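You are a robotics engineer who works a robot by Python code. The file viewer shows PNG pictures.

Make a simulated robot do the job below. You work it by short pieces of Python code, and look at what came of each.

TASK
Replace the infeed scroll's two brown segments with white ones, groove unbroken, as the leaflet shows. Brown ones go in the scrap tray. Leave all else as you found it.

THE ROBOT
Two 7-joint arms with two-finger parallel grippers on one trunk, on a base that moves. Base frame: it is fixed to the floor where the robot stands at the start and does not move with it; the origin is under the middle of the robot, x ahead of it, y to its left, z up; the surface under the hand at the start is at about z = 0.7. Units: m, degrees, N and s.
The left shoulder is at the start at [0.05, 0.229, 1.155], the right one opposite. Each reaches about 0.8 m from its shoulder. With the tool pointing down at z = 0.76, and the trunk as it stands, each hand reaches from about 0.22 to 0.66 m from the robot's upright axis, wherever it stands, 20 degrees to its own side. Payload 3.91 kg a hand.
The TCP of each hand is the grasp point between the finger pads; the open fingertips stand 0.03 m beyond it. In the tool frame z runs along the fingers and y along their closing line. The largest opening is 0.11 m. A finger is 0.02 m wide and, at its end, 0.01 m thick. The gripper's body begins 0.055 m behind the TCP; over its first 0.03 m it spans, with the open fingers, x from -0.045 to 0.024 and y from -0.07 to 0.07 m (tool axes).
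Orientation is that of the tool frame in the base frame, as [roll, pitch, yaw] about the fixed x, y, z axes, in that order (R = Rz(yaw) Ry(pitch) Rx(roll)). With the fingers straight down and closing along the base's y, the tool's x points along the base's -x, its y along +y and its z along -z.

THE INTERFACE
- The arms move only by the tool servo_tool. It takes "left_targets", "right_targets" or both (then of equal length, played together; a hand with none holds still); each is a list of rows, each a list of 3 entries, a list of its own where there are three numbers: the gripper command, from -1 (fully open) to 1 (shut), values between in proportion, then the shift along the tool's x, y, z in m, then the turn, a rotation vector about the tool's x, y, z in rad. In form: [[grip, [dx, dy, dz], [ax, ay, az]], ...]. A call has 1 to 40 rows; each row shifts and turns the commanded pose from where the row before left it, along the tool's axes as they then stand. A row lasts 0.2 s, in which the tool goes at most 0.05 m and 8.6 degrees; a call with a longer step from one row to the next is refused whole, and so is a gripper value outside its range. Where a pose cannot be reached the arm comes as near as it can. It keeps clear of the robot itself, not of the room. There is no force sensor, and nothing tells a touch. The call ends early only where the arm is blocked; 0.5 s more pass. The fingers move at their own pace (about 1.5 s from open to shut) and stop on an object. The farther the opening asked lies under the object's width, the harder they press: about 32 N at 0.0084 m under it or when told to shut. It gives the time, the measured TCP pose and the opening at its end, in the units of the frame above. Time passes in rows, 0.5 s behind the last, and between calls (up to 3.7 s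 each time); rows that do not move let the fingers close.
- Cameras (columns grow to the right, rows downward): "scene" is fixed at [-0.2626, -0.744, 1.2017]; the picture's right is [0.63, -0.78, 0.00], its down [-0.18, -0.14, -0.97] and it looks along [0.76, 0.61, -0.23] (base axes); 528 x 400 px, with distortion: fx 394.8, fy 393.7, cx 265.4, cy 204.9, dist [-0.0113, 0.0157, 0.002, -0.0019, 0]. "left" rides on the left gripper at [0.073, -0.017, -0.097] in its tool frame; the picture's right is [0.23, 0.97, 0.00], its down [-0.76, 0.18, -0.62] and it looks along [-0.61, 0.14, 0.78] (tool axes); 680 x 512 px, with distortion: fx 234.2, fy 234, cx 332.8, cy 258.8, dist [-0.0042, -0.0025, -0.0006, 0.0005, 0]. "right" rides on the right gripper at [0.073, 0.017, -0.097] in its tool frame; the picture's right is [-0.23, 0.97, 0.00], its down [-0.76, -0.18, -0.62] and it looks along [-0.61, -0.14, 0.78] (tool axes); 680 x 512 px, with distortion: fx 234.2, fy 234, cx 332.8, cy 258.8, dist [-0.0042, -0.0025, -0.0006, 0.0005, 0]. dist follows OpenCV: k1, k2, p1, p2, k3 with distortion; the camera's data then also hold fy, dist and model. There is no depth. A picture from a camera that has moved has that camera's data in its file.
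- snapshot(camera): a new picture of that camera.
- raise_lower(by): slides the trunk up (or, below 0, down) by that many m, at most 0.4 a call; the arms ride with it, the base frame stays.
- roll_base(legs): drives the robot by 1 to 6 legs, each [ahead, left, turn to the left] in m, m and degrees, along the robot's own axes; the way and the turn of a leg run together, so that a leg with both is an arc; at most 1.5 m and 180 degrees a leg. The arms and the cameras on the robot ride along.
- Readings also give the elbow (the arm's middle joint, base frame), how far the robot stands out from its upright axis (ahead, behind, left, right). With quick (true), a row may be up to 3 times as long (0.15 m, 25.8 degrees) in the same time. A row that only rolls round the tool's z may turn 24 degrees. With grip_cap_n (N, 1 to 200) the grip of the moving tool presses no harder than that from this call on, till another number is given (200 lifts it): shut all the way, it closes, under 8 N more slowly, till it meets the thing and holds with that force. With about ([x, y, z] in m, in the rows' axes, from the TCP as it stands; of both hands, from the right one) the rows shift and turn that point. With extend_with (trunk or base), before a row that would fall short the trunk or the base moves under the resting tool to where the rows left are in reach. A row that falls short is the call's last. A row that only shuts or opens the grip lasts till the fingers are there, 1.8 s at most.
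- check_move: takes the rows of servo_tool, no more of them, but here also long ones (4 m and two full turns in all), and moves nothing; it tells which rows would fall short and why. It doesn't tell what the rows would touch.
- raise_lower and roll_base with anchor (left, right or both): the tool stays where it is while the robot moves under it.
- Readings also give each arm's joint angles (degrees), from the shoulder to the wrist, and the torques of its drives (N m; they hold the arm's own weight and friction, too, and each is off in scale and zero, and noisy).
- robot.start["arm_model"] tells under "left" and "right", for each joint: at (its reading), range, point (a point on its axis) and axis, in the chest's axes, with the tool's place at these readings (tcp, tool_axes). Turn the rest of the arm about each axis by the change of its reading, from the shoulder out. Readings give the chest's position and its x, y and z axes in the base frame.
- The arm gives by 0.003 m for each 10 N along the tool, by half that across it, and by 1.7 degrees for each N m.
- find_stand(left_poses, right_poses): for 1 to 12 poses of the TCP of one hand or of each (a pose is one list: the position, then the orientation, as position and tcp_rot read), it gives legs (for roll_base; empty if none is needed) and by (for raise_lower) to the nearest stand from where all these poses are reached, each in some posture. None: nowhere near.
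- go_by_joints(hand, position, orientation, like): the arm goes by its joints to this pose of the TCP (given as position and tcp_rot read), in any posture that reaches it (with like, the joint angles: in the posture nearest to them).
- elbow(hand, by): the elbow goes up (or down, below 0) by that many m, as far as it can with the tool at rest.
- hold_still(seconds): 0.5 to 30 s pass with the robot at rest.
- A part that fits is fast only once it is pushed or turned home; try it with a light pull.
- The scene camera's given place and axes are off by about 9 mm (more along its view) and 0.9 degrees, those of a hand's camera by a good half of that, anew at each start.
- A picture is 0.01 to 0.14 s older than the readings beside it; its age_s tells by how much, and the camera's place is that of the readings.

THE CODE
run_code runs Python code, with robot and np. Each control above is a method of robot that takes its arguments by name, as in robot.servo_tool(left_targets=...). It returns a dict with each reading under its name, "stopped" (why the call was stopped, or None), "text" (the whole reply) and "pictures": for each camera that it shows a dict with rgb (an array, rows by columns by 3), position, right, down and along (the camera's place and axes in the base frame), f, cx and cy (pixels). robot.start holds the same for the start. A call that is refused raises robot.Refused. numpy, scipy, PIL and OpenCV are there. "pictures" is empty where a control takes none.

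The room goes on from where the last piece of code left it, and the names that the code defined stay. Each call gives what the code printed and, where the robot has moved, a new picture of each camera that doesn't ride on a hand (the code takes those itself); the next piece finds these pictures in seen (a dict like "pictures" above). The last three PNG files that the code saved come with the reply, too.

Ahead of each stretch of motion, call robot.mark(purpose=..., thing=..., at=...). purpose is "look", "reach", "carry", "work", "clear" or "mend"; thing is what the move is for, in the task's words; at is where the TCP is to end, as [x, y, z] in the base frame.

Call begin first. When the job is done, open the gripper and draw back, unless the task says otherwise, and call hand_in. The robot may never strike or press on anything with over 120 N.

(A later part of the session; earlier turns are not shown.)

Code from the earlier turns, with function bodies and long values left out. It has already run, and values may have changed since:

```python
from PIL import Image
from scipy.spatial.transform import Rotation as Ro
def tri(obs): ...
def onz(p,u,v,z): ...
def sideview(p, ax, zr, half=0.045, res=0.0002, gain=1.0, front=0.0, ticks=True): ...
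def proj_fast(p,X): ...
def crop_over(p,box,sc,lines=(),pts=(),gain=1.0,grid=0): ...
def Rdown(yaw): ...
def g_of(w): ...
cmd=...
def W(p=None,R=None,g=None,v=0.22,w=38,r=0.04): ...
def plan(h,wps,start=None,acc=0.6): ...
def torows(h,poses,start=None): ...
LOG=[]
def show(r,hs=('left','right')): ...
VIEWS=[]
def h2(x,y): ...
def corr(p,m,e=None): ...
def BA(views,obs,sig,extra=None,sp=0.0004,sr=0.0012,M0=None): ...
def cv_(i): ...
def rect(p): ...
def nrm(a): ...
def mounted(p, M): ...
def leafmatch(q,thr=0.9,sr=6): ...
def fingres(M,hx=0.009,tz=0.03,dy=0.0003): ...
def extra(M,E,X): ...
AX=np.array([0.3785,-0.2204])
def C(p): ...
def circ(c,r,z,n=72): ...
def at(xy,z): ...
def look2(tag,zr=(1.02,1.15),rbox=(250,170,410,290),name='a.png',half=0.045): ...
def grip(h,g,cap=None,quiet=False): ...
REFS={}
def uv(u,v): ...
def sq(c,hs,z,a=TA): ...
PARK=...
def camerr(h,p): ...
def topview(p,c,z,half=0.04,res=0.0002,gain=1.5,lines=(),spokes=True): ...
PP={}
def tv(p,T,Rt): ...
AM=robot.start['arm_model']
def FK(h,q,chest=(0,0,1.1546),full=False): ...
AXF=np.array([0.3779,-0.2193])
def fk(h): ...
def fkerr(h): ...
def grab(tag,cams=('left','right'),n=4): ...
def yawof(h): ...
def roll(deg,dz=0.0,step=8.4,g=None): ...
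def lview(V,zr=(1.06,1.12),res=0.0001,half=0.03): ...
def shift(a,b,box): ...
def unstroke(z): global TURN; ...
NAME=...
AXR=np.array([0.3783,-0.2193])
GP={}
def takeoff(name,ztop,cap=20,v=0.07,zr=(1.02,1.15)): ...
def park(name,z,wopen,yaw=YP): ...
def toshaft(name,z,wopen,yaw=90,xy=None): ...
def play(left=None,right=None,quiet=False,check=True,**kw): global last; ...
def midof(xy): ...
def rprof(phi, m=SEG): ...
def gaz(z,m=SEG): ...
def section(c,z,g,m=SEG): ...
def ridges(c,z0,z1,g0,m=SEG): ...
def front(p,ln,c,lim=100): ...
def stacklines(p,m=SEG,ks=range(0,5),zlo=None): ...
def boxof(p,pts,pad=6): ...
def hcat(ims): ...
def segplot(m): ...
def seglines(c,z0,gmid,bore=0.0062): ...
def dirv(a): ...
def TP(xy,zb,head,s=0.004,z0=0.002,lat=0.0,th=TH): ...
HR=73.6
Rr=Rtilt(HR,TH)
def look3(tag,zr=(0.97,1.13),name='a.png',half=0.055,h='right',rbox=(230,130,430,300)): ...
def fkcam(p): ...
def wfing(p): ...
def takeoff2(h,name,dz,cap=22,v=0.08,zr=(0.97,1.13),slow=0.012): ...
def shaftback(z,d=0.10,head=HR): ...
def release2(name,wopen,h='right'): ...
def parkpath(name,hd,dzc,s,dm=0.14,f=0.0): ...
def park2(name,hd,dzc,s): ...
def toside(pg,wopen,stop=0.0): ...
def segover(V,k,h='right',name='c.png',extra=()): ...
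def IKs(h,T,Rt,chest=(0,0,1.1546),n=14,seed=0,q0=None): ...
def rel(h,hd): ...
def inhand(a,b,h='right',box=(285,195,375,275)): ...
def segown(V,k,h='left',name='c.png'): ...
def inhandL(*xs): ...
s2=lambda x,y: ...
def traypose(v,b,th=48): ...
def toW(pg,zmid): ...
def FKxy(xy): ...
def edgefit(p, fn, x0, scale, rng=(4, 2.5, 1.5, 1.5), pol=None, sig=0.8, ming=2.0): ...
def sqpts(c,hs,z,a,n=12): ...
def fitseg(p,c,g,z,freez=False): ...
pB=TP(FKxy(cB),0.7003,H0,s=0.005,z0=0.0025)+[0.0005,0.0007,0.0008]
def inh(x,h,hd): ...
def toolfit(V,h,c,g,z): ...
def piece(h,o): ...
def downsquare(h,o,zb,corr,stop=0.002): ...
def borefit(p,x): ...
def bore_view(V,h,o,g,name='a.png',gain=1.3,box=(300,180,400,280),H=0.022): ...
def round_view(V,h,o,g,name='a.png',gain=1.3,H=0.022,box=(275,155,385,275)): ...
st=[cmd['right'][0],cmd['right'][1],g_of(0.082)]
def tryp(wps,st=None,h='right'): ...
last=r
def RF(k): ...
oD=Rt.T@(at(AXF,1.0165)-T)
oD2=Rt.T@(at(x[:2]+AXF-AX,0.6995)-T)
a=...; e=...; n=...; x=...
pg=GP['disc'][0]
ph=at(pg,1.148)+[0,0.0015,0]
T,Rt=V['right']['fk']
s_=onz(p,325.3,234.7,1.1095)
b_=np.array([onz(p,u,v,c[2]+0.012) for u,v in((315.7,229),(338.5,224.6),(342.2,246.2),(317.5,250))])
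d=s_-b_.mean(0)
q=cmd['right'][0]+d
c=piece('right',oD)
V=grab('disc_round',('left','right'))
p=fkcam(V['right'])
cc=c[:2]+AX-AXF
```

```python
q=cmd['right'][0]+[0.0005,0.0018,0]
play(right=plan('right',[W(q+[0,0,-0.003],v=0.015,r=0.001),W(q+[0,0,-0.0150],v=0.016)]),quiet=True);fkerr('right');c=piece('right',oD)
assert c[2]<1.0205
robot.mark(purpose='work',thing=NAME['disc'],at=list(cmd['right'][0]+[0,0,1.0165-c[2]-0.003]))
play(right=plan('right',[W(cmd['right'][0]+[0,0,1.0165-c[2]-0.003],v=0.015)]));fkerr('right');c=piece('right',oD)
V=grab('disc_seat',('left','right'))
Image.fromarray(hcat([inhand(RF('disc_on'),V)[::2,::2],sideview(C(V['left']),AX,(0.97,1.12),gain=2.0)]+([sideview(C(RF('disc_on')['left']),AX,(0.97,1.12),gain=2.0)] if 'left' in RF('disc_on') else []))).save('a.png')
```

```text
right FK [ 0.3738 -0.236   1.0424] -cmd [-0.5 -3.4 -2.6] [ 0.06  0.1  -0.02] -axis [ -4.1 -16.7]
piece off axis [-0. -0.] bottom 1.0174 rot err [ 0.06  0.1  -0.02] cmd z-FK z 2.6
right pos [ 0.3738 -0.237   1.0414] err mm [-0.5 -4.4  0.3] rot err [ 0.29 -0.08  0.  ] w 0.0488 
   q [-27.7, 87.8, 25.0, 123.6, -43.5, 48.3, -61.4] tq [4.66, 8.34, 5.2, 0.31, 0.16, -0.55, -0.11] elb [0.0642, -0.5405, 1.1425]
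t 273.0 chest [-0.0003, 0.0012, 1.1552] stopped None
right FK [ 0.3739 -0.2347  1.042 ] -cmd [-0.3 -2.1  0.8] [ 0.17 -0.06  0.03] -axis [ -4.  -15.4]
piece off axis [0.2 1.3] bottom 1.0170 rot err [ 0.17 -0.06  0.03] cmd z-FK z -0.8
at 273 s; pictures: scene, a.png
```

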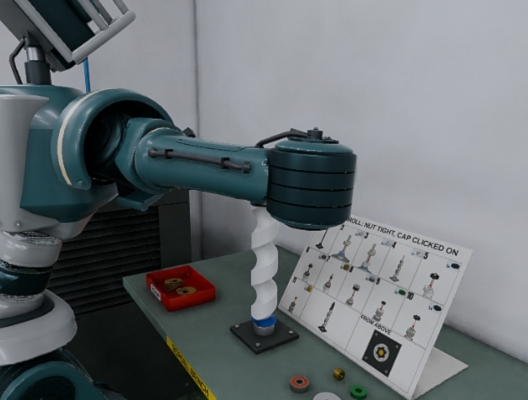

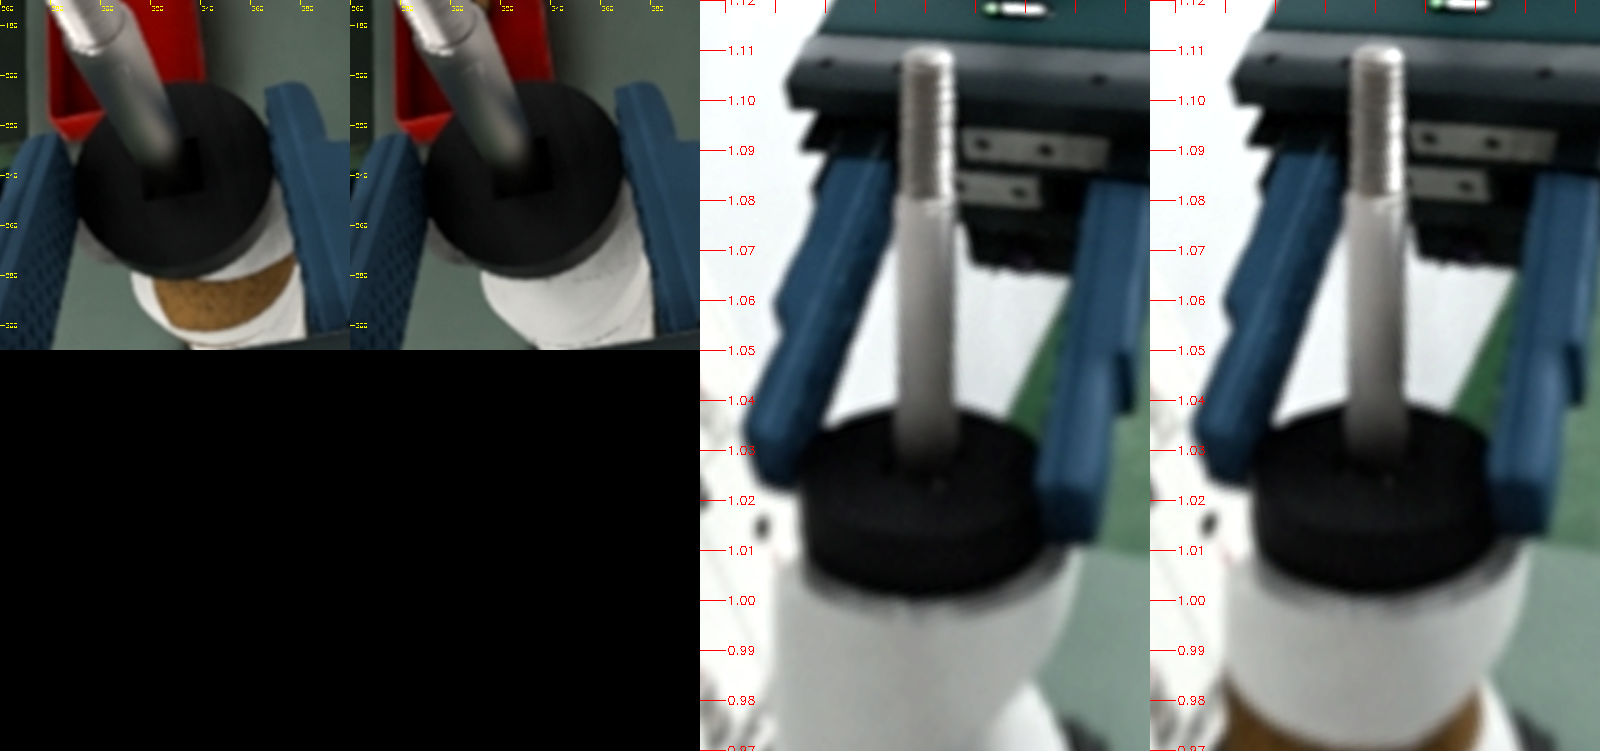

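```python
for k in ('bearing','bush','pulley','green','nut','cap'):
  for s in ('_on','_off','_park','_rel'):
    a=RF(k+s)['right'];print(k+s,a['fk'][0],a['cmd'][0],a['w'],round(np.degrees(np.arctan2(a['cmd'][1][1,0],a['cmd'][1][0,0])),1))
st=[cmd['right'][0],cmd['right'][1],g_of(0.072)]
pB,RB=PP['bearing']
p=cmd['right'][0]
wps=[W(p+[0,0,0.012]-dirv(HR)*0.015,v=0.08,r=0.01),W(p+[0,0,0.012]-dirv(HR)*0.11,r=0.05),W(pB+[0,0,0.085],RB,g_of(0.053),r=0.04,w=42),W(pB+[0,0,0.022],v=0.12)]
pl=tryp(wps,st)
```

```text
bearing_on [ 0.3779 -0.2198  1.0639] [ 0.3784 -0.2193  1.0635] 0.0346 90.0
bearing_off [ 0.3781 -0.2193  1.1527] [ 0.3784 -0.2193  1.154 ] 0.0336 90.0
bearing_park [ 0.2809 -0.3915  0.7339] [ 0.2812 -0.3903  0.7354] 0.0336 73.6
bearing_rel [ 0.2814 -0.3918  0.7343] [ 0.2812 -0.3903  0.7354] 0.0529 73.6
bush_on [ 0.3784 -0.2193  1.0737] [ 0.3796 -0.2193  1.0735] 0.0191 90.0
bush_off [ 0.3795 -0.2199  1.1507] [ 0.3796 -0.2193  1.152 ] 0.0188 90.0
bush_park [ 0.3579 -0.4185  0.7529] [ 0.3566 -0.4177  0.7333] 0.0188 73.6
bush_rel [ 0.3574 -0.418   0.7525] [ 0.3566 -0.4177  0.7333] 0.0368 73.6
pulley_on [ 0.3775 -0.2205  1.0837] [ 0.3783 -0.2193  1.0845] 0.0482 90.0
pulley_off [ 0.3783 -0.2208  1.1507] [ 0.3783 -0.2193  1.152 ] 0.0482 90.0
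pulley_park [ 0.2571 -0.4668  0.7309] [ 0.2587 -0.467   0.7324] 0.0482 73.6
pulley_rel [ 0.2561 -0.4652  0.7307] [ 0.2587 -0.467   0.7324] 0.0681 73.6
green_on [ 0.3784 -0.2187  1.1054] [ 0.3783 -0.2193  1.107 ] 0.0272 90.0
green_off [ 0.3797 -0.2179  1.1505] [ 0.3783 -0.2193  1.152 ] 0.0271 90.0
green_park [ 0.3345 -0.4839  0.7323] [ 0.3368 -0.4848  0.7322] 0.0271 73.6
green_rel [ 0.3344 -0.4832  0.7318] [ 0.3368 -0.4848  0.7322] 0.0464 73.6
nut_on [ 0.3774 -0.2194  1.112 ] [ 0.3787 -0.2184  1.113 ] 0.0397 -76.4
nut_off [ 0.3783 -0.2199  1.1519] [ 0.3783 -0.219   1.152 ] 0.0399 -144.4
nut_park [ 0.3117 -0.5501  0.7311] [ 0.3123 -0.5506  0.7312] 0.0399 73.6
nut_rel [ 0.312  -0.5494  0.7307] [ 0.3123 -0.5506  0.7312] 0.0557 73.6
Traceback (most recent call last):
  File "code107", line 3, in <module>
    a=RF(k+s)['right'];print(k+s,a['fk'][0],a['cmd'][0],a['w'],round(np.degrees(np.arctan2(a['cmd'][1][1,0],a['cmd'][1][0,0])),1))
                                 ~^^^^^^
KeyError: 'fk'
at 273 s; pictures: none, as the robot has not moved
```

```python
st=[cmd['right'][0],cmd['right'][1],g_of(0.072)]
pB,RB=PP['bearing']
p=cmd['right'][0]
wps=[W(p+[0,0,0.012]-dirv(HR)*0.015,v=0.08,r=0.01),W(p+[0,0,0.012]-dirv(HR)*0.11,r=0.05),W(pB+[0,0,0.085],RB,g_of(0.053),r=0.04,w=42),W(pB+[0,0,0.022],v=0.12)]
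pl=plan('right',wps,start=st)
t=robot.check_move(right_targets=torows('right',pl+[(pB,RB,pl[-1][2])]))['text'];print(len(pl),t)
if t.strip()=='every row is in reach':
    robot.mark(purpose='clear',thing=NAME['disc'],at=list(wps[1]['p']))
    grip('right',g_of(0.072),quiet=True)
    robot.mark(purpose='reach',thing=NAME['bearing'],at=list(pB))
    play(right=pl);fkerr('right')
    V=grab('bearing_pre',('right','left','scene'));p=fkcam(V['right'])
    Image.fromarray(crop_over(p,(100,0,680,400),2.5,[circ(PARK['bearing'],.018,0.7115)],gain=1.3,grid=40)).save('a.png')
```

```text
14 every row is in reach
right pos [ 0.281  -0.3932  0.7563] err mm [-0.2 -2.9 -1.1] rot err [0.22 0.04 0.2 ] w 0.0526 
   q [-62.5, 107.7, 10.6, 117.2, -111.5, 39.7, -24.6] tq [7.39, 3.94, 4.33, 1.79, 0.13, 0.02, 0.01] elb [0.1481, -0.5218, 1.1794]
t 277.3 chest [0.0002, 0.0004, 1.1533] stopped None
right FK [ 0.2821 -0.3931  0.756 ] -cmd [ 0.9 -2.8 -1.4] [ 0.19 -0.02  0.07] -axis [ -95.8 -173.8]
at 277 s; pictures: scene, a.png
```

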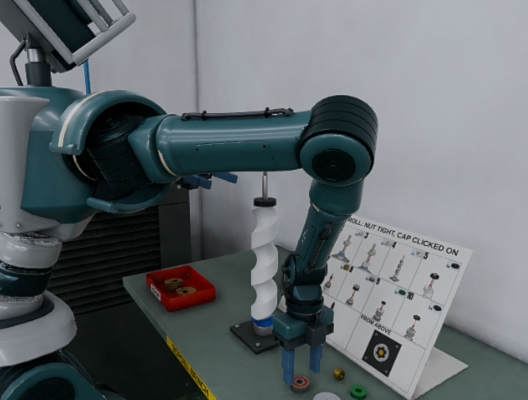

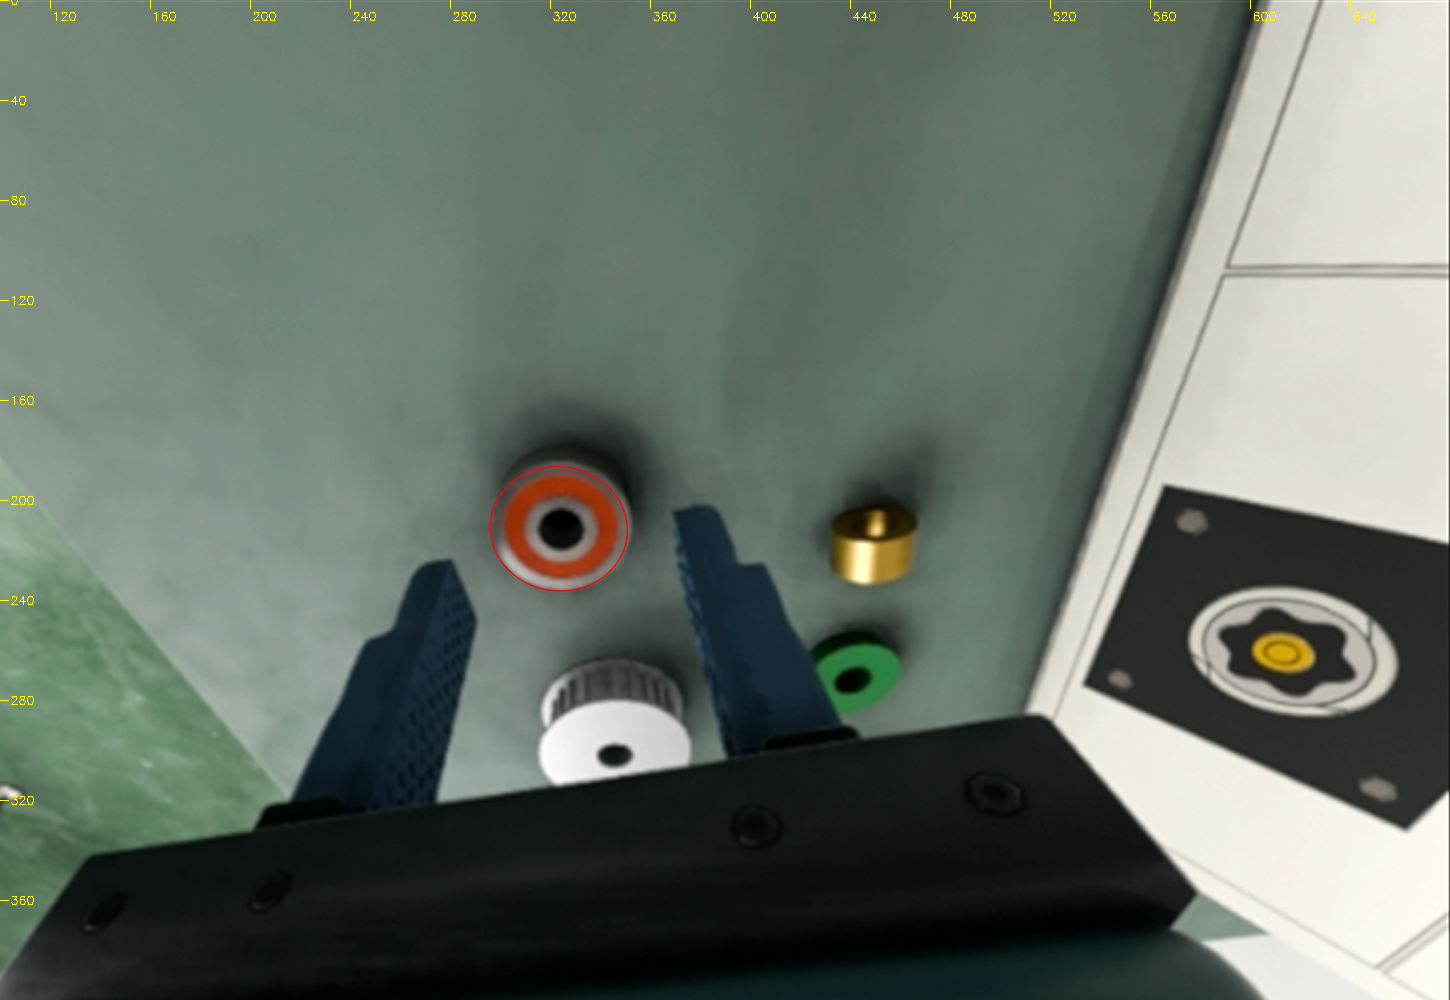

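```python
VB=V
def cyl(c,az,R=0.010,L=0.012,z0=0.6995,rb=0.0062):
    d=dirv(az);n=dirv(az+90);t=np.linspace(0,2*np.pi,49)[:,None];cc=at(c,z0+R);o=[]
    for s in(1,-1): o.append(cc+s*d*L/2+R*(np.cos(t)*n+np.sin(t)*np.array([0,0,1])))
    o.append(cc+d*L/2+rb*(np.cos(t)*n+np.sin(t)*np.array([0,0,1])))
    return o
p=fkcam(VB['right'])
x,e,n=edgefit(p,lambda y:[circ(y[:2],y[2],0.7115),circ(y[:2],y[3],0.7115)],[*(PARK['bearing']+[0.001,0]),0.0145,0.0095],np.array([.001]*4));print(x,e,n);bear=x[:2]
pv=[v for v in VIEWS if v['tag']=='disc_pre' and v['cam']=='right'][0];p2=fkcam(pv)
X,er=tri([(p,449.5,217.5),(p2,474.5,150)]);print(X,er)
Image.fromarray(hcat([crop_over(p,(420,190,480,245),12,cyl(X,80),gain=1.3,grid=10),crop_over(p2,(450,125,500,175),13,cyl(X,80),gain=1.3,grid=10)])).save('a.png')
```

```text
[ 0.2823 -0.3899  0.0149  0.0095] 0.09954393136876802 146
[ 0.357  -0.2426  1.0493] [0.0864, 0.0864]
at 277 s; pictures: a.png
```

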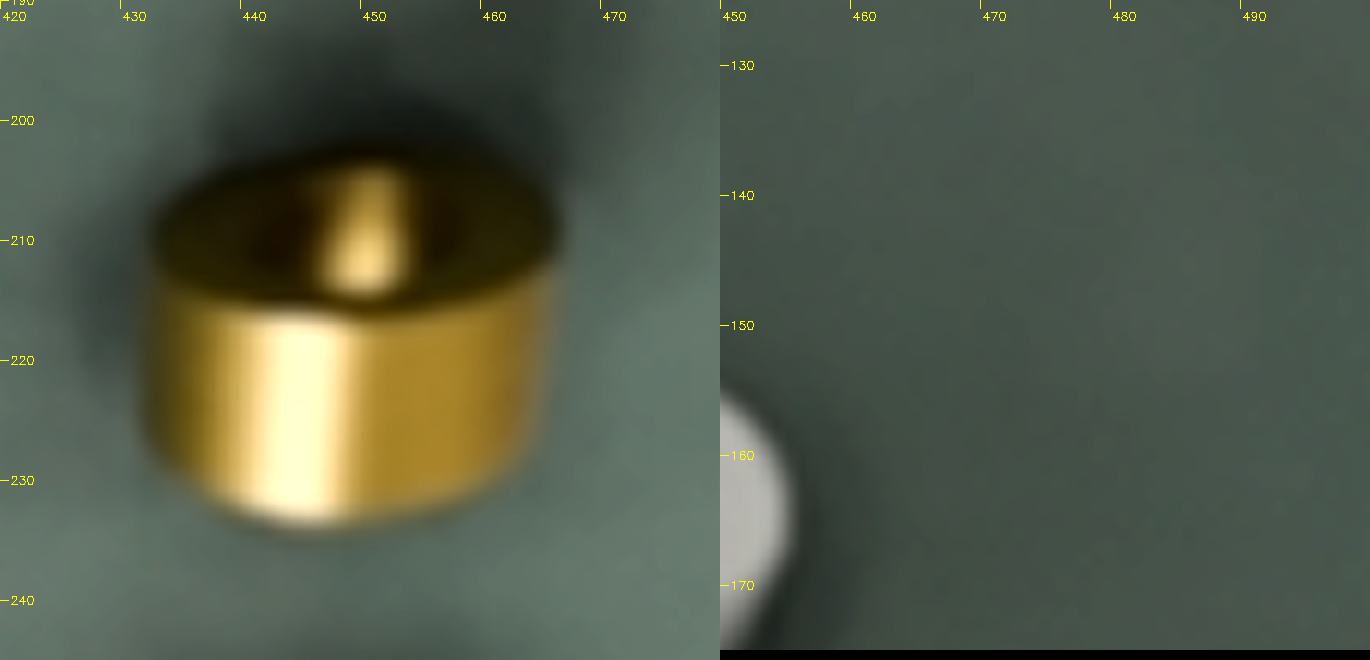

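```python
pv=[v for v in VIEWS if v['tag']=='disc_pre' and v['cam']=='right'][-1];p2=fkcam(pv)
X,er=tri([(p,449,217.5),(p2,474.5,150)]);print(X,er,onz(p,449,217.5,0.7095),onz(p2,474.5,150,0.7095))
def silh(p,c,az,R,L,z0=0.6995):
    cs=cyl(c,az,R,L,z0);U=np.vstack([proj_fast(p,cs[0]),proj_fast(p,cs[1])]);return cs
def cylfit(p,x0,near=1):
    # visible: whole near face, upper half of the far face
    def fn(y):
        d=dirv(y[2]);n=dirv(y[2]+90);cc=at(y[:2],0.6995+y[3]);up=np.array([0,0,1.]);o=[]
        s=np.sign((p['position']-cc)@d)
        e=p['position']-cc;e=e-(e@d)*d;a0=np.arctan2(e@up,e@n)
        t=(a0+np.linspace(-1.45,1.45,30))[:,None];t2=np.linspace(0,2*np.pi,50)[:,None]
        o.append(cc+s*d*y[4]/2+y[3]*(np.cos(t2)*n+np.sin(t2)*up))
        o.append(cc-s*d*y[4]/2+y[3]*(np.cos(t)*n+np.sin(t)*up))
        for a in(a0-1.5,a0+1.5): o.append(cc+np.linspace(-.45,.45,12)[:,None]*d*y[4]+y[3]*(np.cos(a)*n+np.sin(a)*up))
        return o
    x,e,n=edgefit(p,fn,x0,np.array([.001,.001,2,.001,.001]),rng=(3,2,1.5,1.2));return x,e,n,fn(x)
x1,e,n,l1=cylfit(p,[*onz(p,449,217.5,0.7095)[:2],85,0.010,0.012]);print(x1,e,n)
x2,e,n,l2=cylfit(p2,[*onz(p2,474.5,150,0.7095)[:2],x1[2],0.010,0.012]);print(x2,e,n)
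Image.fromarray(hcat([crop_over(p,(420,190,480,245),12,l1,gain=1.3,grid=10),crop_over(p2,(450,125,500,175),13,l2,gain=1.3,grid=10)])).save('a.png')
```

```text
[ 0.3531 -0.4352  0.7105] [0.0003, 0.0003] [ 0.3531 -0.4356  0.7095] [ 0.3544 -0.4355  0.7095]
[ 0.3527 -0.4349 72.5694  0.0101  0.0122] 0.10326216009165107 95
[ 0.3524 -0.4341 78.8889  0.0085  0.0122] 0.1950486004927702 88
at 277 s; pictures: a.png
```

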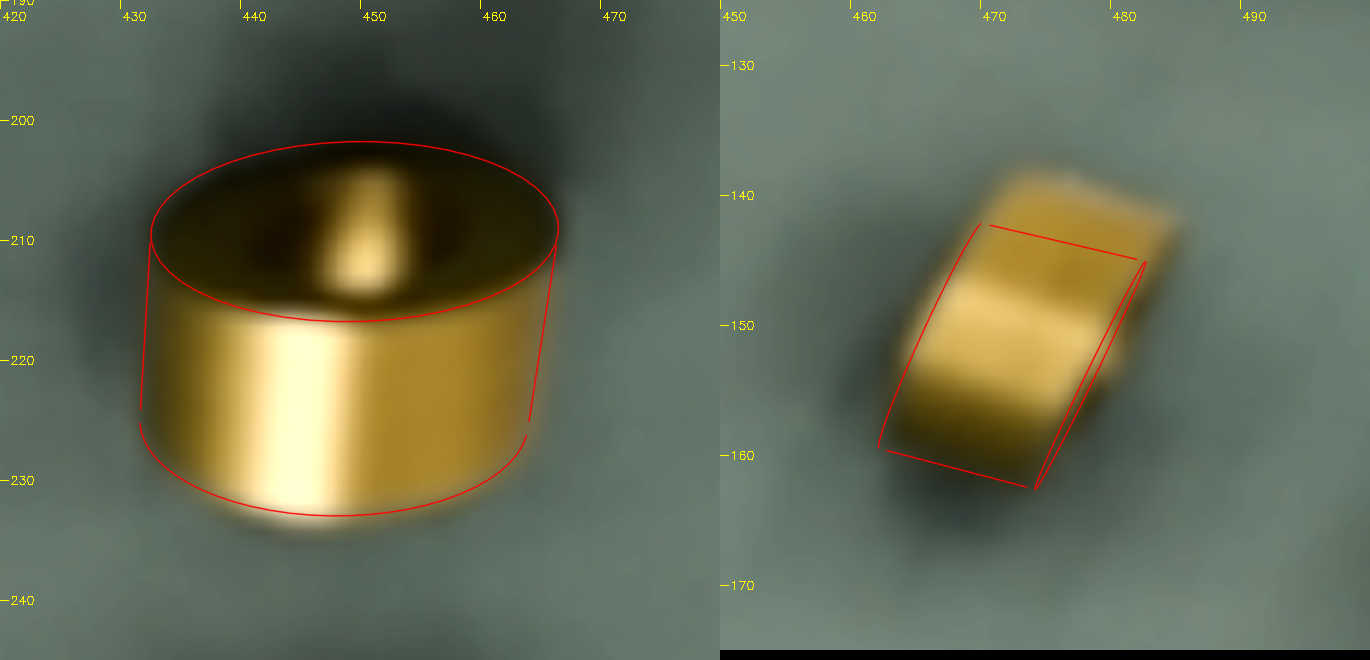

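```python
BUSH=np.array([0.353,-0.435]);BAZ=73.0
def ringfit(a,c,z,rs):
    p=fkcam(a);x,e,n=edgefit(p,lambda y:[circ(y[:2],r,z) for r in y[2:]],[*c,*rs],np.array([.001]*(2+len(rs))));T,Rt=a['fk']
    return x,e,(x[:2]+AXF-AX-T[:2])*1e3
print(ringfit(RF('bearing_rel')['right'],bear,0.7115,[.0149,.0095]))
print(ringfit(RF('bearing_park')['right'],bear,0.7115,[.0149,.0095]))
print(ringfit(RF('bearing_on')['right'],AX,1.0405,[.0149,.0095]))
p=cmd['right'][0]
play(right=plan('right',[W([pB[0]-0.0003,pB[1]+0.0018,0.742],v=0.06,r=0.003),W([pB[0]-0.0003,pB[1]+0.0018,0.7362],v=0.03)]));fkerr('right')
V=grab('bearing_pre2',('right',));print(ringfit(V['right'],bear,0.7115,[.0149,.0095]))
Image.fromarray(inhand(RF('bearing_rel'),V)).save('a.png')
```

```text
(array([ 0.2828, -0.39  ,  0.0148,  0.0094]), 0.09884434108231835, array([0.8082, 2.8928]))
(array([ 0.2822, -0.3896,  0.0148,  0.0094]), 0.1007750793113382, array([0.733 , 2.9706]))
(array([ 0.3784, -0.2193,  0.015 ,  0.0095]), 0.08280086181638775, array([-0.0977,  1.6175]))
CHECK right hand would fall short: row 3 (row 3: joint 1 at its end (1 is at the shoulder); short by 0.003 m and 0.0 degrees; another posture of the arm reaches the last pose; with extend_with the robot looks for a place from which the rows are in reach)
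Traceback (most recent call last):
  File "code111", line 9, in <module>
    play(right=plan('right',[W([pB[0]-0.0003,pB[1]+0.0018,0.742],v=0.06,r=0.003),W([pB[0]-0.0003,pB[1]+0.0018,0.7362],v=0.03)]));fkerr('right')
    ~~~~^^^^^^^^^^^^^^^^^^^^^^^^^^^^^^^^^^^^^^^^^^^^^^^^^^^^^^^^^^^^^^^^^^^^^^^^^^^^^^^^^^^^^^^^^^^^^^^^^^^^^^^^^^^^^^^^^^^^^^^^
  File "code38", line 11, in play
    if t.strip()!='every row is in reach': print('CHECK',t);raise RuntimeError('not in reach')
                                                            ^^^^^^^^^^^^^^^^^^^^^^^^^^^^^^^^^^
RuntimeError: not in reach
at 277 s; pictures: scene
```

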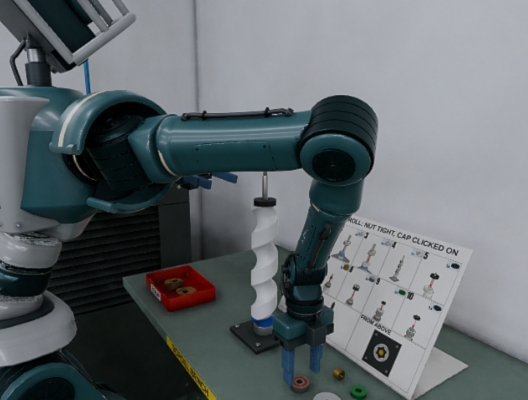

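```python
for i,(c,r) in enumerate(LOG):
    p,R,g=c['right']
    if abs(R[2,2]+1)<0.02 and (i==0 or np.linalg.norm(p-LOG[i-1][0]['right'][0])>0.03):
        print(i,p.round(3),round(np.degrees(np.arctan2(R[1,0],R[0,0]))),r['right_joint angles'],r['right_elbow'],r['chest position'][2])
print(np.round(AM['right']['axis'][0],3),AM['right']['point'][0])
def selfmotion(h,q0,sgn,steps=30,ds=6,chest=None):
    chest=np.array(last['chest position']);q=np.array(q0,float);T,Rt=FK(h,q,chest);prev=None;out=[]
    def f(q): a,b=FK(h,q,chest);return np.r_[(a-T),Ro.from_matrix(b@Rt.T).as_rotvec()*0.3]
    for s in range(steps):
        J=np.array([(f(q+1e-3*np.eye(7)[i])-f(q))/1e-3 for i in range(7)]).T;nv=np.linalg.svd(J)[2][-1]
        if prev is None:
            e0=FK(h,q,chest,True)[2][3][2];e1=FK(h,q+nv*.1,chest,True)[2][3][2];nv*=np.sign(e1-e0)*sgn
        elif nv@prev<0: nv=-nv
        prev=nv;q=q+nv*ds
        for k in range(3):
            J=np.array([(f(q+1e-3*np.eye(7)[i])-f(q))/1e-3 for i in range(7)]).T;q=q-np.linalg.pinv(J)@f(q)
        out.append((q.copy(),FK(h,q,chest,True)[2][3]))
    return out
for sg in(-1,1):
    print(sg)
    for q,e in selfmotion('right',last['right_joint angles'],sg,16,8): print(q.round(0),e.round(3))
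```

```text
0 [ 0.352 -0.28   1.215] 135 [-8.0, 135.2, 32.5, 107.2, -41.7, 92.0, -100.3] [0.0989, -0.4401, 1.378] 1.1546
1 [ 0.381 -0.218  1.165] 90 [-25.3, 137.7, 46.5, 108.9, -46.9, 85.6, -43.6] [0.1636, -0.4267, 1.3635] 1.1545
2 [ 0.379 -0.22   1.129] 90 [-27.0, 136.4, 44.1, 113.6, -50.1, 80.4, -41.8] [0.167, -0.4332, 1.3556] 1.1545
4 [ 0.379 -0.22   1.16 ] 90 [-24.9, 137.4, 45.6, 110.0, -47.1, 84.6, -43.5] [0.1606, -0.4268, 1.3665] 1.1544
5 [ 0.237 -0.539  0.73 ] -16 [-36.1, 51.3, 24.3, 97.3, -123.1, 78.0, 7.0] [-0.0439, -0.478, 0.9924] 1.1563
7 [ 0.379 -0.22   1.112] -76 [-42.4, 128.4, 61.3, 115.6, -60.5, 87.9, 132.5] [0.1958, -0.4597, 1.2986] 1.1558
31 [ 0.312 -0.551  0.731] 74 [11.1, 82.8, -48.2, 85.5, -95.6, 52.5, -72.5] [0.0743, -0.5352, 1.1027] 1.1542
33 [ 0.378 -0.219  1.107] 90 [-29.2, 135.9, 43.3, 116.1, -52.8, 77.1, -40.0] [0.1752, -0.434, 1.3498] 1.1542
35 [ 0.378 -0.219  1.152] 90 [-25.9, 137.2, 45.6, 111.0, -48.1, 83.4, -42.6] [0.1664, -0.4278, 1.3637] 1.1542
36 [ 0.337 -0.485  0.732] 74 [-1.5, 71.5, -24.2, 93.1, -111.6, 66.9, -62.2] [0.0659, -0.5195, 1.0462] 1.154
38 [ 0.378 -0.219  1.084] 90 [-29.3, 137.3, 39.2, 117.8, -53.6, 72.5, -40.2] [0.1805, -0.4281, 1.3526] 1.1544
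40 [ 0.378 -0.219  1.152] 90 [-24.5, 137.9, 43.6, 111.1, -47.2, 82.7, -43.5] [0.1645, -0.4274, 1.3683] 1.1547
41 [ 0.259 -0.467  0.732] 74 [-35.3, 57.5, 12.6, 107.5, -124.0, 74.8, -65.3] [-0.0289, -0.4934, 1.0121] 1.1548
43 [ 0.378 -0.219  1.074] 90 [-38.8, 130.7, 50.3, 119.3, -61.6, 78.4, -34.3] [0.1936, -0.4548, 1.3163] 1.1558
46 [ 0.38  -0.219  1.152] 90 [-32.2, 133.1, 54.0, 111.1, -52.6, 88.0, -38.8] [0.178, -0.4437, 1.339] 1.1558
47 [ 0.357 -0.418  0.733] 74 [-65.8, 136.8, -0.8, 101.3, -67.7, 16.8, -47.7] [0.2631, -0.4393, 1.228] 1.1533
49 [ 0.379 -0.219  1.064] 90 [-32.6, 135.3, 43.1, 118.2, -56.4, 74.0, -37.6] [0.1865, -0.4364, 1.3415] 1.1559
53 [ 0.378 -0.219  1.154] 90 [-26.0, 136.3, 46.2, 111.4, -48.7, 84.0, -42.0] [0.1639, -0.4352, 1.3599] 1.1559
54 [ 0.281 -0.39   0.735] 74 [-22.2, 60.2, -5.5, 114.6, -128.6, 77.2, -49.2] [0.0114, -0.4966, 0.9991] 1.1538
142 [ 0.281 -0.39   0.757] 74 [-62.5, 107.7, 10.6, 117.2, -111.5, 39.7, -24.6] [0.1481, -0.5218, 1.1794] 1.1533
[ 0. -1.  0.] [0.05, -0.1646, 0.0]
-1
[ -65.  104.   16.  117. -112.   43.  -27.] [ 0.132 -0.528  1.17 ]
[ -69.  102.   21.  117. -113.   46.  -28.] [ 0.122 -0.531  1.161]
[ -74.  100.   27.  117. -113.   48.  -29.] [ 0.114 -0.533  1.153]
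[ -79.   98.   33.  117. -113.   49.  -30.] [ 0.109 -0.534  1.148]
[ -84.   97.   39.  117. -114.   50.  -31.] [ 0.104 -0.534  1.143]
[ -89.   97.   45.  117. -114.   51.  -31.] [ 0.101 -0.535  1.14 ]
[ -95.   96.   50.  117. -114.   52.  -32.] [ 0.098 -0.535  1.137]
[-100.   96.   56.  117. -114.   53.  -32.] [ 0.095 -0.535  1.134]
[-105.   95.   62.  117. -115.   53.  -32.] [ 0.093 -0.535  1.132]
[-111.   95.   68.  117. -115.   54.  -33.] [ 0.091 -0.536  1.13 ]
[-116.   95.   74.  117. -115.   54.  -33.] [ 0.089 -0.536  1.128]
[-122.   95.   79.  117. -115.   55.  -33.] [ 0.087 -0.536  1.126]
[-127.   95.   85.  117. -115.   55.  -34.] [ 0.086 -0.536  1.124]
[-133.   95.   91.  117. -115.   56.  -34.] [ 0.084 -0.536  1.122]
[-138.   95.   97.  117. -115.   56.  -34.] [ 0.083 -0.536  1.12 ]
[-144.   95.  103.  117. -116.   56.  -34.] [ 0.081 -0.536  1.119]
1
[ -61.  112.    6.  117. -111.   36.  -22.] [ 0.162 -0.516  1.193]
[ -60.  116.    3.  117. -111.   31.  -19.] [ 0.18  -0.506  1.205]
[ -60.  121.   -1.  117. -111.   27.  -16.] [ 0.198 -0.495  1.216]
[ -60.  125.   -3.  117. -112.   23.  -11.] [ 0.215 -0.482  1.225]
[ -60.  129.   -5.  117. -114.   19.   -7.] [ 0.23  -0.469  1.232]
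[ -61.  133.   -7.  117. -117.   16.   -2.] [ 0.243 -0.457  1.237]
[ -62.  136.   -9.  117. -121.   13.    4.] [ 0.253 -0.447  1.24 ]
[ -62.  138.  -10.  117. -125.   11.   10.] [ 0.26  -0.439  1.242]
[ -62.  139.  -11.  117. -130.   10.   16.] [ 0.266 -0.433  1.244]
[ -63.  141.  -11.  117. -135.    9.   22.] [ 0.271 -0.427  1.245]
[ -63.  142.  -12.  117. -140.    8.   28.] [ 0.274 -0.423  1.245]
[ -63.  143.  -12.  117. -146.    7.   34.] [ 0.278 -0.419  1.246]
[ -64.  144.  -13.  117. -151.    7.   39.] [ 0.28  -0.416  1.246]
[ -64.  144.  -13.  117. -156.    7.   45.] [ 0.283 -0.413  1.246]
[ -64.  145.  -13.  117. -162.    6.   51.] [ 0.285 -0.41   1.246]
[ -64.  146.  -14.  117. -167.    6.   57.] [ 0.287 -0.407  1.246]
at 277 s; pictures: none, as the robot has not moved
```

```python
def trunk(by):
    global last
    r=robot.raise_lower(by=by);last=r
    for h in cmd: cmd[h][0]=cmd[h][0]+[0,0,by]
    show(r);return r
robot.mark(purpose='reach',thing=NAME['bearing'],at=list(pB))
trunk(-0.021);fkerr('right')
V=grab('bearing_pre2',('right',));print(ringfit(V['right'],bear,0.7115,[.0149,.0095]))
Image.fromarray(inhand(RF('bearing_rel'),V)).save('a.png')
```

```text
left pos [ 0.3644 -0.0745  1.039 ] err mm [-0.6  0.5 -0. ] rot err [ 0.12 -0.24  0.18] w 0.082 
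   q [88.5, 38.1, -101.2, 123.3, 24.8, -1.2, -122.6] tq [13.41, -0.32, 5.44, 0.93, 0.01, 0.57, 0.01] elb [0.3058, 0.4031, 1.1249]
right pos [ 0.2804 -0.3933  0.7344] err mm [-0.8 -3.  -2. ] rot err [0.22 0.04 0.2 ] w 0.0526 
   q [-63.4, 108.5, 10.6, 116.9, -111.7, 38.7, -24.0] tq [6.68, 4.61, 4.61, 1.05, -0.02, -0.16, 0.07] elb [0.1495, -0.5219, 1.1633]
t 278.1 chest [-0.0005, 0.0001, 1.1341] stopped None
right FK [ 0.2808 -0.3929  0.7339] -cmd [-0.5 -2.6 -2.5] [0.28 0.04 0.16] -axis [ -97.1 -173.6]
(array([ 0.2818, -0.3891,  0.0147,  0.0093]), 0.097650610424279, array([0.4832, 4.8449]))
at 278 s; pictures: scene, a.png
```

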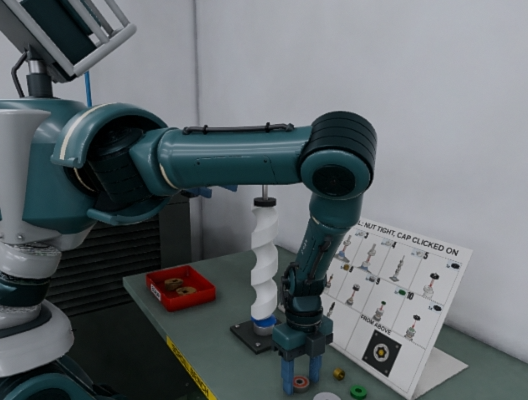

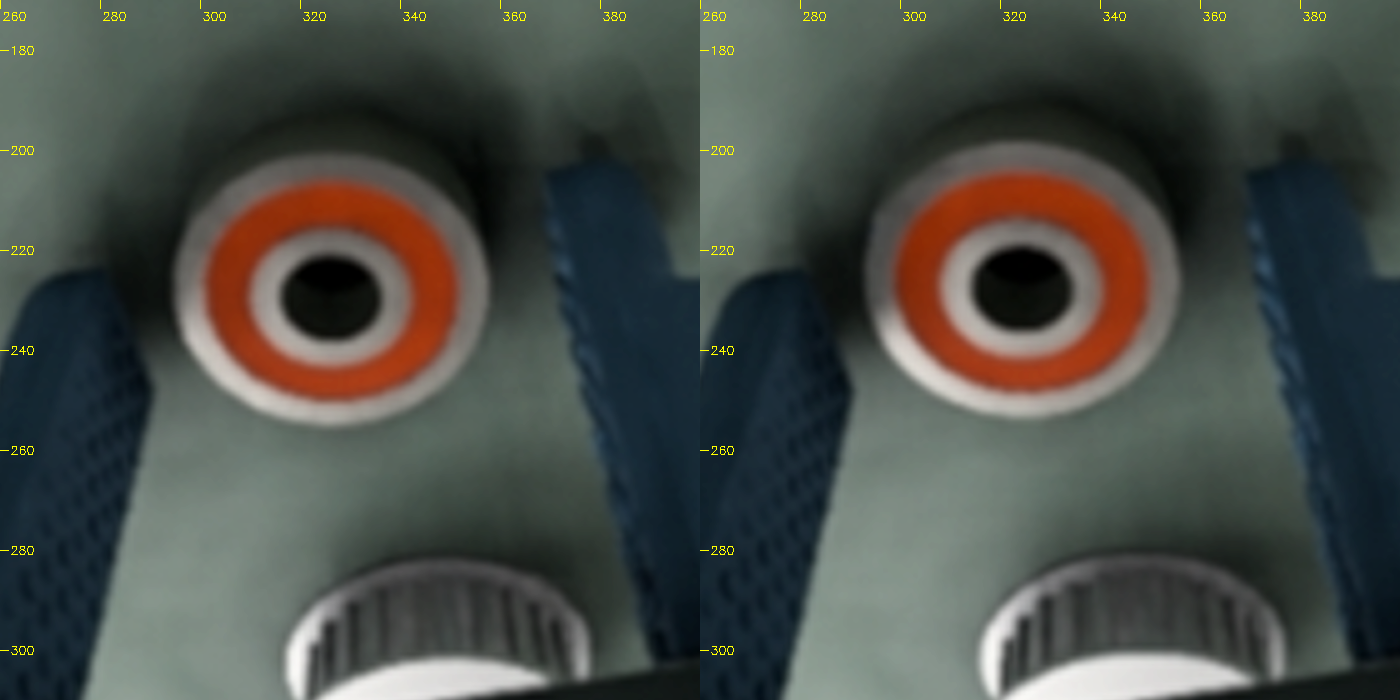

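```python
for i in list(range(1,6))+list(range(32,56)):
    c,r=LOG[i];print(i,c['right'][0].round(4),round(c['right'][2],2),r['right_position'],r['right_grip_width'],r['right_joint torques'],r['time_s'],[l for l in r['text'].split('\n') if 'cap' in l])
```

```text
1 [ 0.381 -0.218  1.165] 0.18 [0.3803, -0.2178, 1.1663] 0.0449 [9.59, 3.23, 5.31, -3.61, 0.09, -0.11, -0.01] 4.7 []
2 [ 0.3786 -0.2197  1.129 ] 0.42 [0.3783, -0.2192, 1.1291] 0.0316 [9.0, 3.38, 4.75, -2.65, 0.15, 0.16, 0.06] 5.6 []
3 [ 0.3786 -0.2197  1.129 ] 1.0 [0.3782, -0.2193, 1.1292] 0.0166 [9.22, 4.0, 5.39, -3.35, 0.08, -0.07, 0.05] 6.3 []
4 [ 0.3786 -0.2197  1.16  ] 1.0 [0.3796, -0.2188, 1.1596] 0.0166 [9.07, 4.08, 5.41, -3.83, 0.06, -0.03, 0.07] 7.7 []
5 [ 0.2375 -0.539   0.7305] 1.0 [0.2375, -0.5385, 0.7302] 0.0166 [1.48, 8.31, 6.16, 3.8, -0.01, -0.14, 0.08] 12.0 []
32 [ 0.3123 -0.5506  0.7312] -0.02 [0.3133, -0.55, 0.7307] 0.0557 [6.47, 11.89, 5.96, 0.6, 0.08, -0.02, 0.05] 70.7 []
33 [ 0.3783 -0.2193  1.107 ] 0.16 [0.3774, -0.2195, 1.1059] 0.0458 [9.8, 4.21, 5.49, -3.24, 0.05, -0.07, 0.09] 75.0 []
34 [ 0.3783 -0.2193  1.107 ] 1.0 [0.3778, -0.22, 1.1061] 0.0272 [9.26, 3.67, 5.48, -3.43, 0.04, -0.09, 0.03] 76.4 []
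35 [ 0.3783 -0.2193  1.152 ] 1.0 [0.3792, -0.2178, 1.1519] 0.0271 [9.57, 3.03, 5.37, -3.52, 0.08, -0.05, 0.1] 77.6 []
36 [ 0.3368 -0.4848  0.7322] 1.0 [0.336, -0.4838, 0.7319] 0.0271 [6.7, 10.66, 6.21, 2.04, 0.0, 0.05, 0.01] 81.8 []
37 [ 0.3368 -0.4848  0.7322] 0.16 [0.3361, -0.4837, 0.7318] 0.0464 [6.18, 10.68, 6.33, 2.19, 0.11, -0.06, 0.07] 82.4 []
38 [ 0.3783 -0.2193  1.0845] -0.24 [0.3778, -0.2191, 1.0824] 0.0677 [9.23, 3.98, 5.26, -3.13, -0.01, -0.13, 0.1] 86.7 []
39 [ 0.3783 -0.2193  1.0845] 1.0 [0.3768, -0.2198, 1.0848] 0.0482 [9.25, 4.02, 5.37, -3.28, 0.13, 0.0, 0.02] 87.8 []
40 [ 0.3783 -0.2193  1.152 ] 1.0 [0.3788, -0.2199, 1.15] 0.0482 [9.35, 3.37, 5.42, -4.21, 0.01, 0.04, -0.02] 89.3 []
41 [ 0.2587 -0.467   0.7324] 1.0 [0.2575, -0.4653, 0.7316] 0.0482 [2.23, 7.54, 5.97, 3.64, 0.04, -0.08, 0.01] 93.0 []
42 [ 0.2587 -0.467   0.7324] -0.24 [0.2568, -0.4643, 0.7318] 0.0681 [2.73, 7.65, 5.79, 3.44, 0.09, -0.07, 0.06] 93.8 []
43 [ 0.3783 -0.2193  1.0735] 0.33 [0.3762, -0.2211, 1.0738] 0.0371 [9.71, 3.66, 5.9, -2.97, 0.11, -0.05, 0.0] 98.3 []
44 [ 0.3796 -0.2193  1.0735] 0.49 [0.3785, -0.2198, 1.0736] 0.028 [9.32, 3.98, 5.91, -2.61, 0.09, -0.08, 0.03] 98.8 []
45 [ 0.3796 -0.2193  1.0735] 1.0 [0.3782, -0.2197, 1.0737] 0.0191 [10.07, 3.48, 5.89, -2.68, 0.03, -0.06, 0.04] 99.6 []
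46 [ 0.3796 -0.2193  1.152 ] 1.0 [0.3797, -0.2213, 1.1508] 0.0188 [9.52, 4.15, 5.8, -3.42, 0.07, -0.02, 0.03] 101.2 []
47 [ 0.3566 -0.4177  0.7333] 1.0 [0.3566, -0.4196, 0.7523] 0.0188 [10.56, 2.96, 2.94, -0.86, -0.04, 0.01, 0.1] 104.7 []
48 [ 0.3566 -0.4177  0.7333] 0.33 [0.3569, -0.4191, 0.7523] 0.0368 [10.9, 3.29, 2.66, -0.75, 0.05, -0.03, 0.05] 105.2 []
49 [ 0.3788 -0.2193  1.0635] 0.04 [0.3779, -0.2171, 1.0808] 0.0535 [9.52, 3.08, 5.24, -3.25, -0.04, -0.11, 0.02] 109.9 []
50 [ 0.3789 -0.2193  1.0635] 0.04 [0.3781, -0.221, 1.0641] 0.0535 [9.63, 3.25, 5.5, -2.7, -0.01, -0.1, 0.0] 110.8 []
51 [ 0.3784 -0.2193  1.0635] 0.2 [0.3773, -0.2205, 1.0625] 0.0442 [9.7, 3.21, 5.6, -2.94, 0.08, -0.04, 0.03] 111.6 []
52 [ 0.3784 -0.2193  1.0635] 1.0 [0.3776, -0.2205, 1.0627] 0.0346 [9.36, 3.77, 5.6, -2.88, 0.09, -0.03, 0.04] 112.4 []
53 [ 0.3784 -0.2193  1.154 ] 1.0 [0.3782, -0.2204, 1.152] 0.0336 [9.55, 4.07, 5.55, -3.72, 0.05, -0.08, 0.08] 114.0 []
54 [ 0.2812 -0.3903  0.7354] 1.0 [0.2809, -0.3918, 0.7348] 0.0336 [3.94, 8.51, 5.85, 4.22, 0.06, -0.14, 0.05] 117.8 []
55 [ 0.2812 -0.3903  0.7354] 0.04 [0.2809, -0.3919, 0.7349] 0.0529 [3.99, 7.89, 5.58, 3.9, 0.06, -0.06, 0.06] 118.6 []
at 278 s; pictures: none, as the robot has not moved
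```

```python
p=cmd['right'][0]+[0.0003,0.0026,0.0006]
play(right=[(p,RB,g_of(0.046)),(p,RB,1.0)],grip_cap_n=22,quiet=True);print(last['right_grip_width']);fkerr('right')
if last['right_grip_width']>0.036: grip('right',1.0)
V=grab('bearing_grip',('right',));REFS['bearing_grip']=V;x,e,off=ringfit(V['right'],bear,0.7115,[.0149,.0095]);print(x,e,off)
T,Rt=V['right']['fk'];oB=Rt.T@(at(x[:2]+AXF-AX,0.6995)-T);print(oB)
a=RF('bearing_on')['right'];x0,_,_=ringfit(a,AX,1.0405,[.0149,.0095]);T0,R0=a['fk'];print(R0.T@(at(x0[:2]+AXF-AX,1.0285)-T0))
Image.fromarray(inhand(RF('bearing_off'),V)).save('a.png')
```

```text
0.0337
right FK [ 0.2818 -0.3901  0.735 ] -cmd [ 0.3 -2.4 -2. ] [0.25 0.02 0.1 ] -axis [ -96.1 -170.8]
[ 0.2828 -0.3894  0.0147  0.0093] 0.10096172821918092 [0.4105 1.7929]
[ 0.0017 -0.0001  0.0355]
[ 0.0016 -0.0002  0.0354]
at 279 s; pictures: scene, a.png
```

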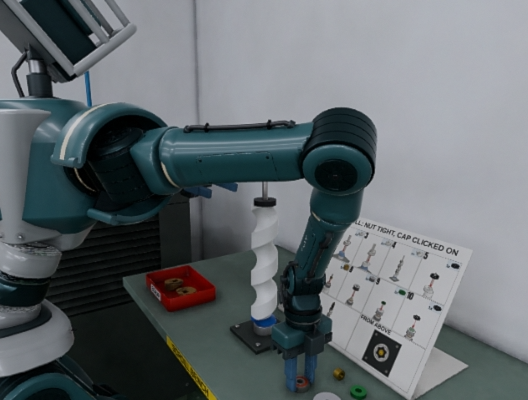

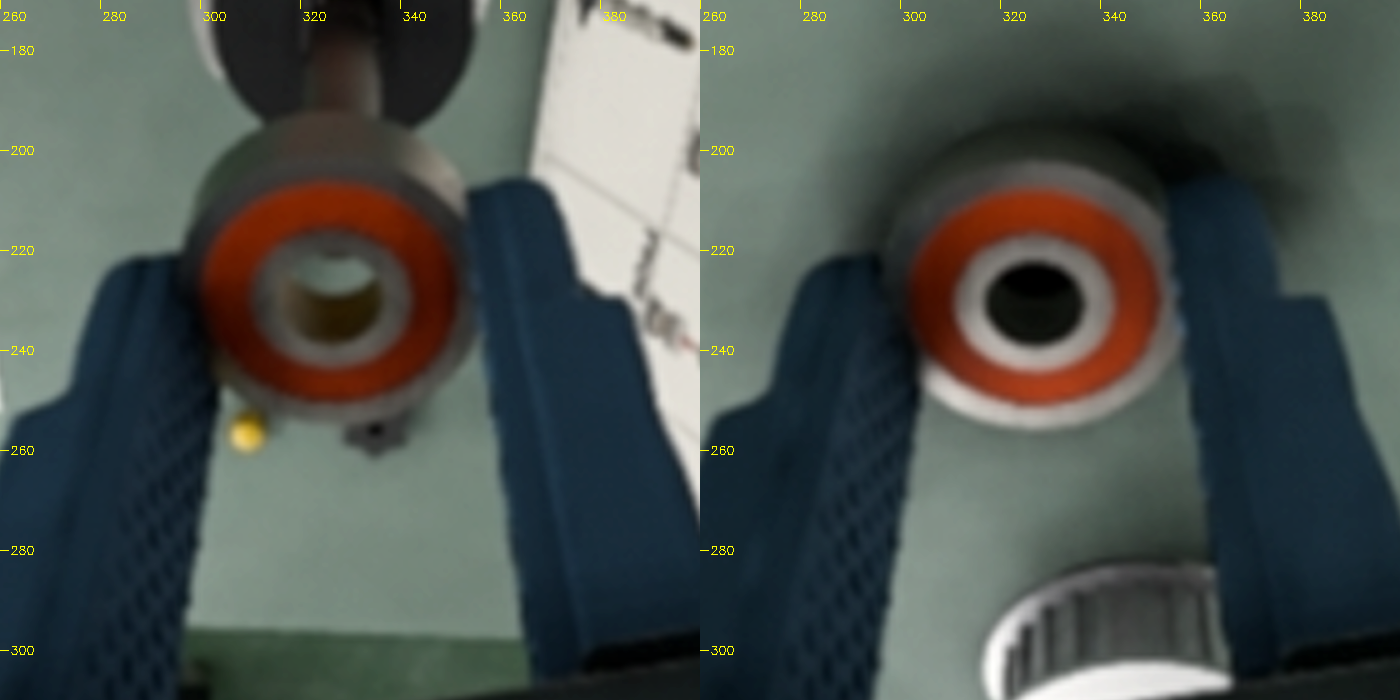

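```python
oB=np.array([0.0006,0.0001,0.0355])
def carry_top(name,zh,xy=None,yaw=90,zl=0.80,zc=None):
    p=cmd['right'][0];xy=AXR if xy is None else xy;zc=zh+0.012 if zc is None else zc
    play(right=plan('right',[W(at(p,zl),v=0.15,r=0.04),W(at(midof(p[:2]),zc),Rdown(yaw),r=0.08),W(at(xy,zc),v=0.18,r=0.012),W(at(xy,zh),v=0.05)]));fkerr('right')
robot.mark(purpose='carry',thing=NAME['bearing'],at=[*AXR,1.0635])
trunk(0.021)
carry_top('bearing',1.155,xy=AXR+[0,0.001]);piece('right',oB)
V=look3('bearing_hover',(1.04,1.17),rbox=(260,160,400,280))
```

```text
left pos [ 0.3635 -0.0742  1.06  ] err mm [-1.5  0.8  0. ] rot err [ 0.12 -0.2  -0.02] w 0.082 
   q [88.3, 38.1, -100.9, 123.2, 33.9, -1.3, -131.7] tq [14.47, 0.42, 5.45, 1.61, 0.1, 0.63, 0.11] elb [0.3066, 0.405, 1.1447]
right pos [ 0.2827 -0.3919  0.757 ] err mm [ 1.2 -4.2 -1. ] rot err [0.22 0.04 0.2 ] w 0.0335 
   q [-63.0, 109.9, 9.6, 117.2, -111.8, 37.8, -22.6] tq [7.65, 3.64, 4.17, 1.67, 0.15, 0.03, 0.02] elb [0.1557, -0.5196, 1.1847]
t 280.1 chest [0.0003, -0.0006, 1.1561] stopped None
right pos [ 0.3796 -0.222   1.1518] err mm [ 1.3 -3.7 -3.2] rot err [ 0.1 -0.2  0.4] w 0.0335 
   q [-24.3, 137.9, 43.5, 110.8, -47.2, 82.6, -44.1] tq [9.25, 3.55, 5.15, -3.51, 0.0, -0.15, 0.04] elb [0.1642, -0.4296, 1.3683]
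t 283.8 chest [0.0003, -0.0005, 1.1561] stopped None
right FK [ 0.3805 -0.2213  1.1539] -cmd [ 2.2 -3.  -1.1] [ 0.03 -0.2   0.27] -axis [ 2.6 -2. ]
piece off axis [ 2.8 -1.3] bottom 1.1184 rot err [ 0.03 -0.2   0.27] cmd z-FK z 1.1
at 284 s; pictures: scene, a.png
```

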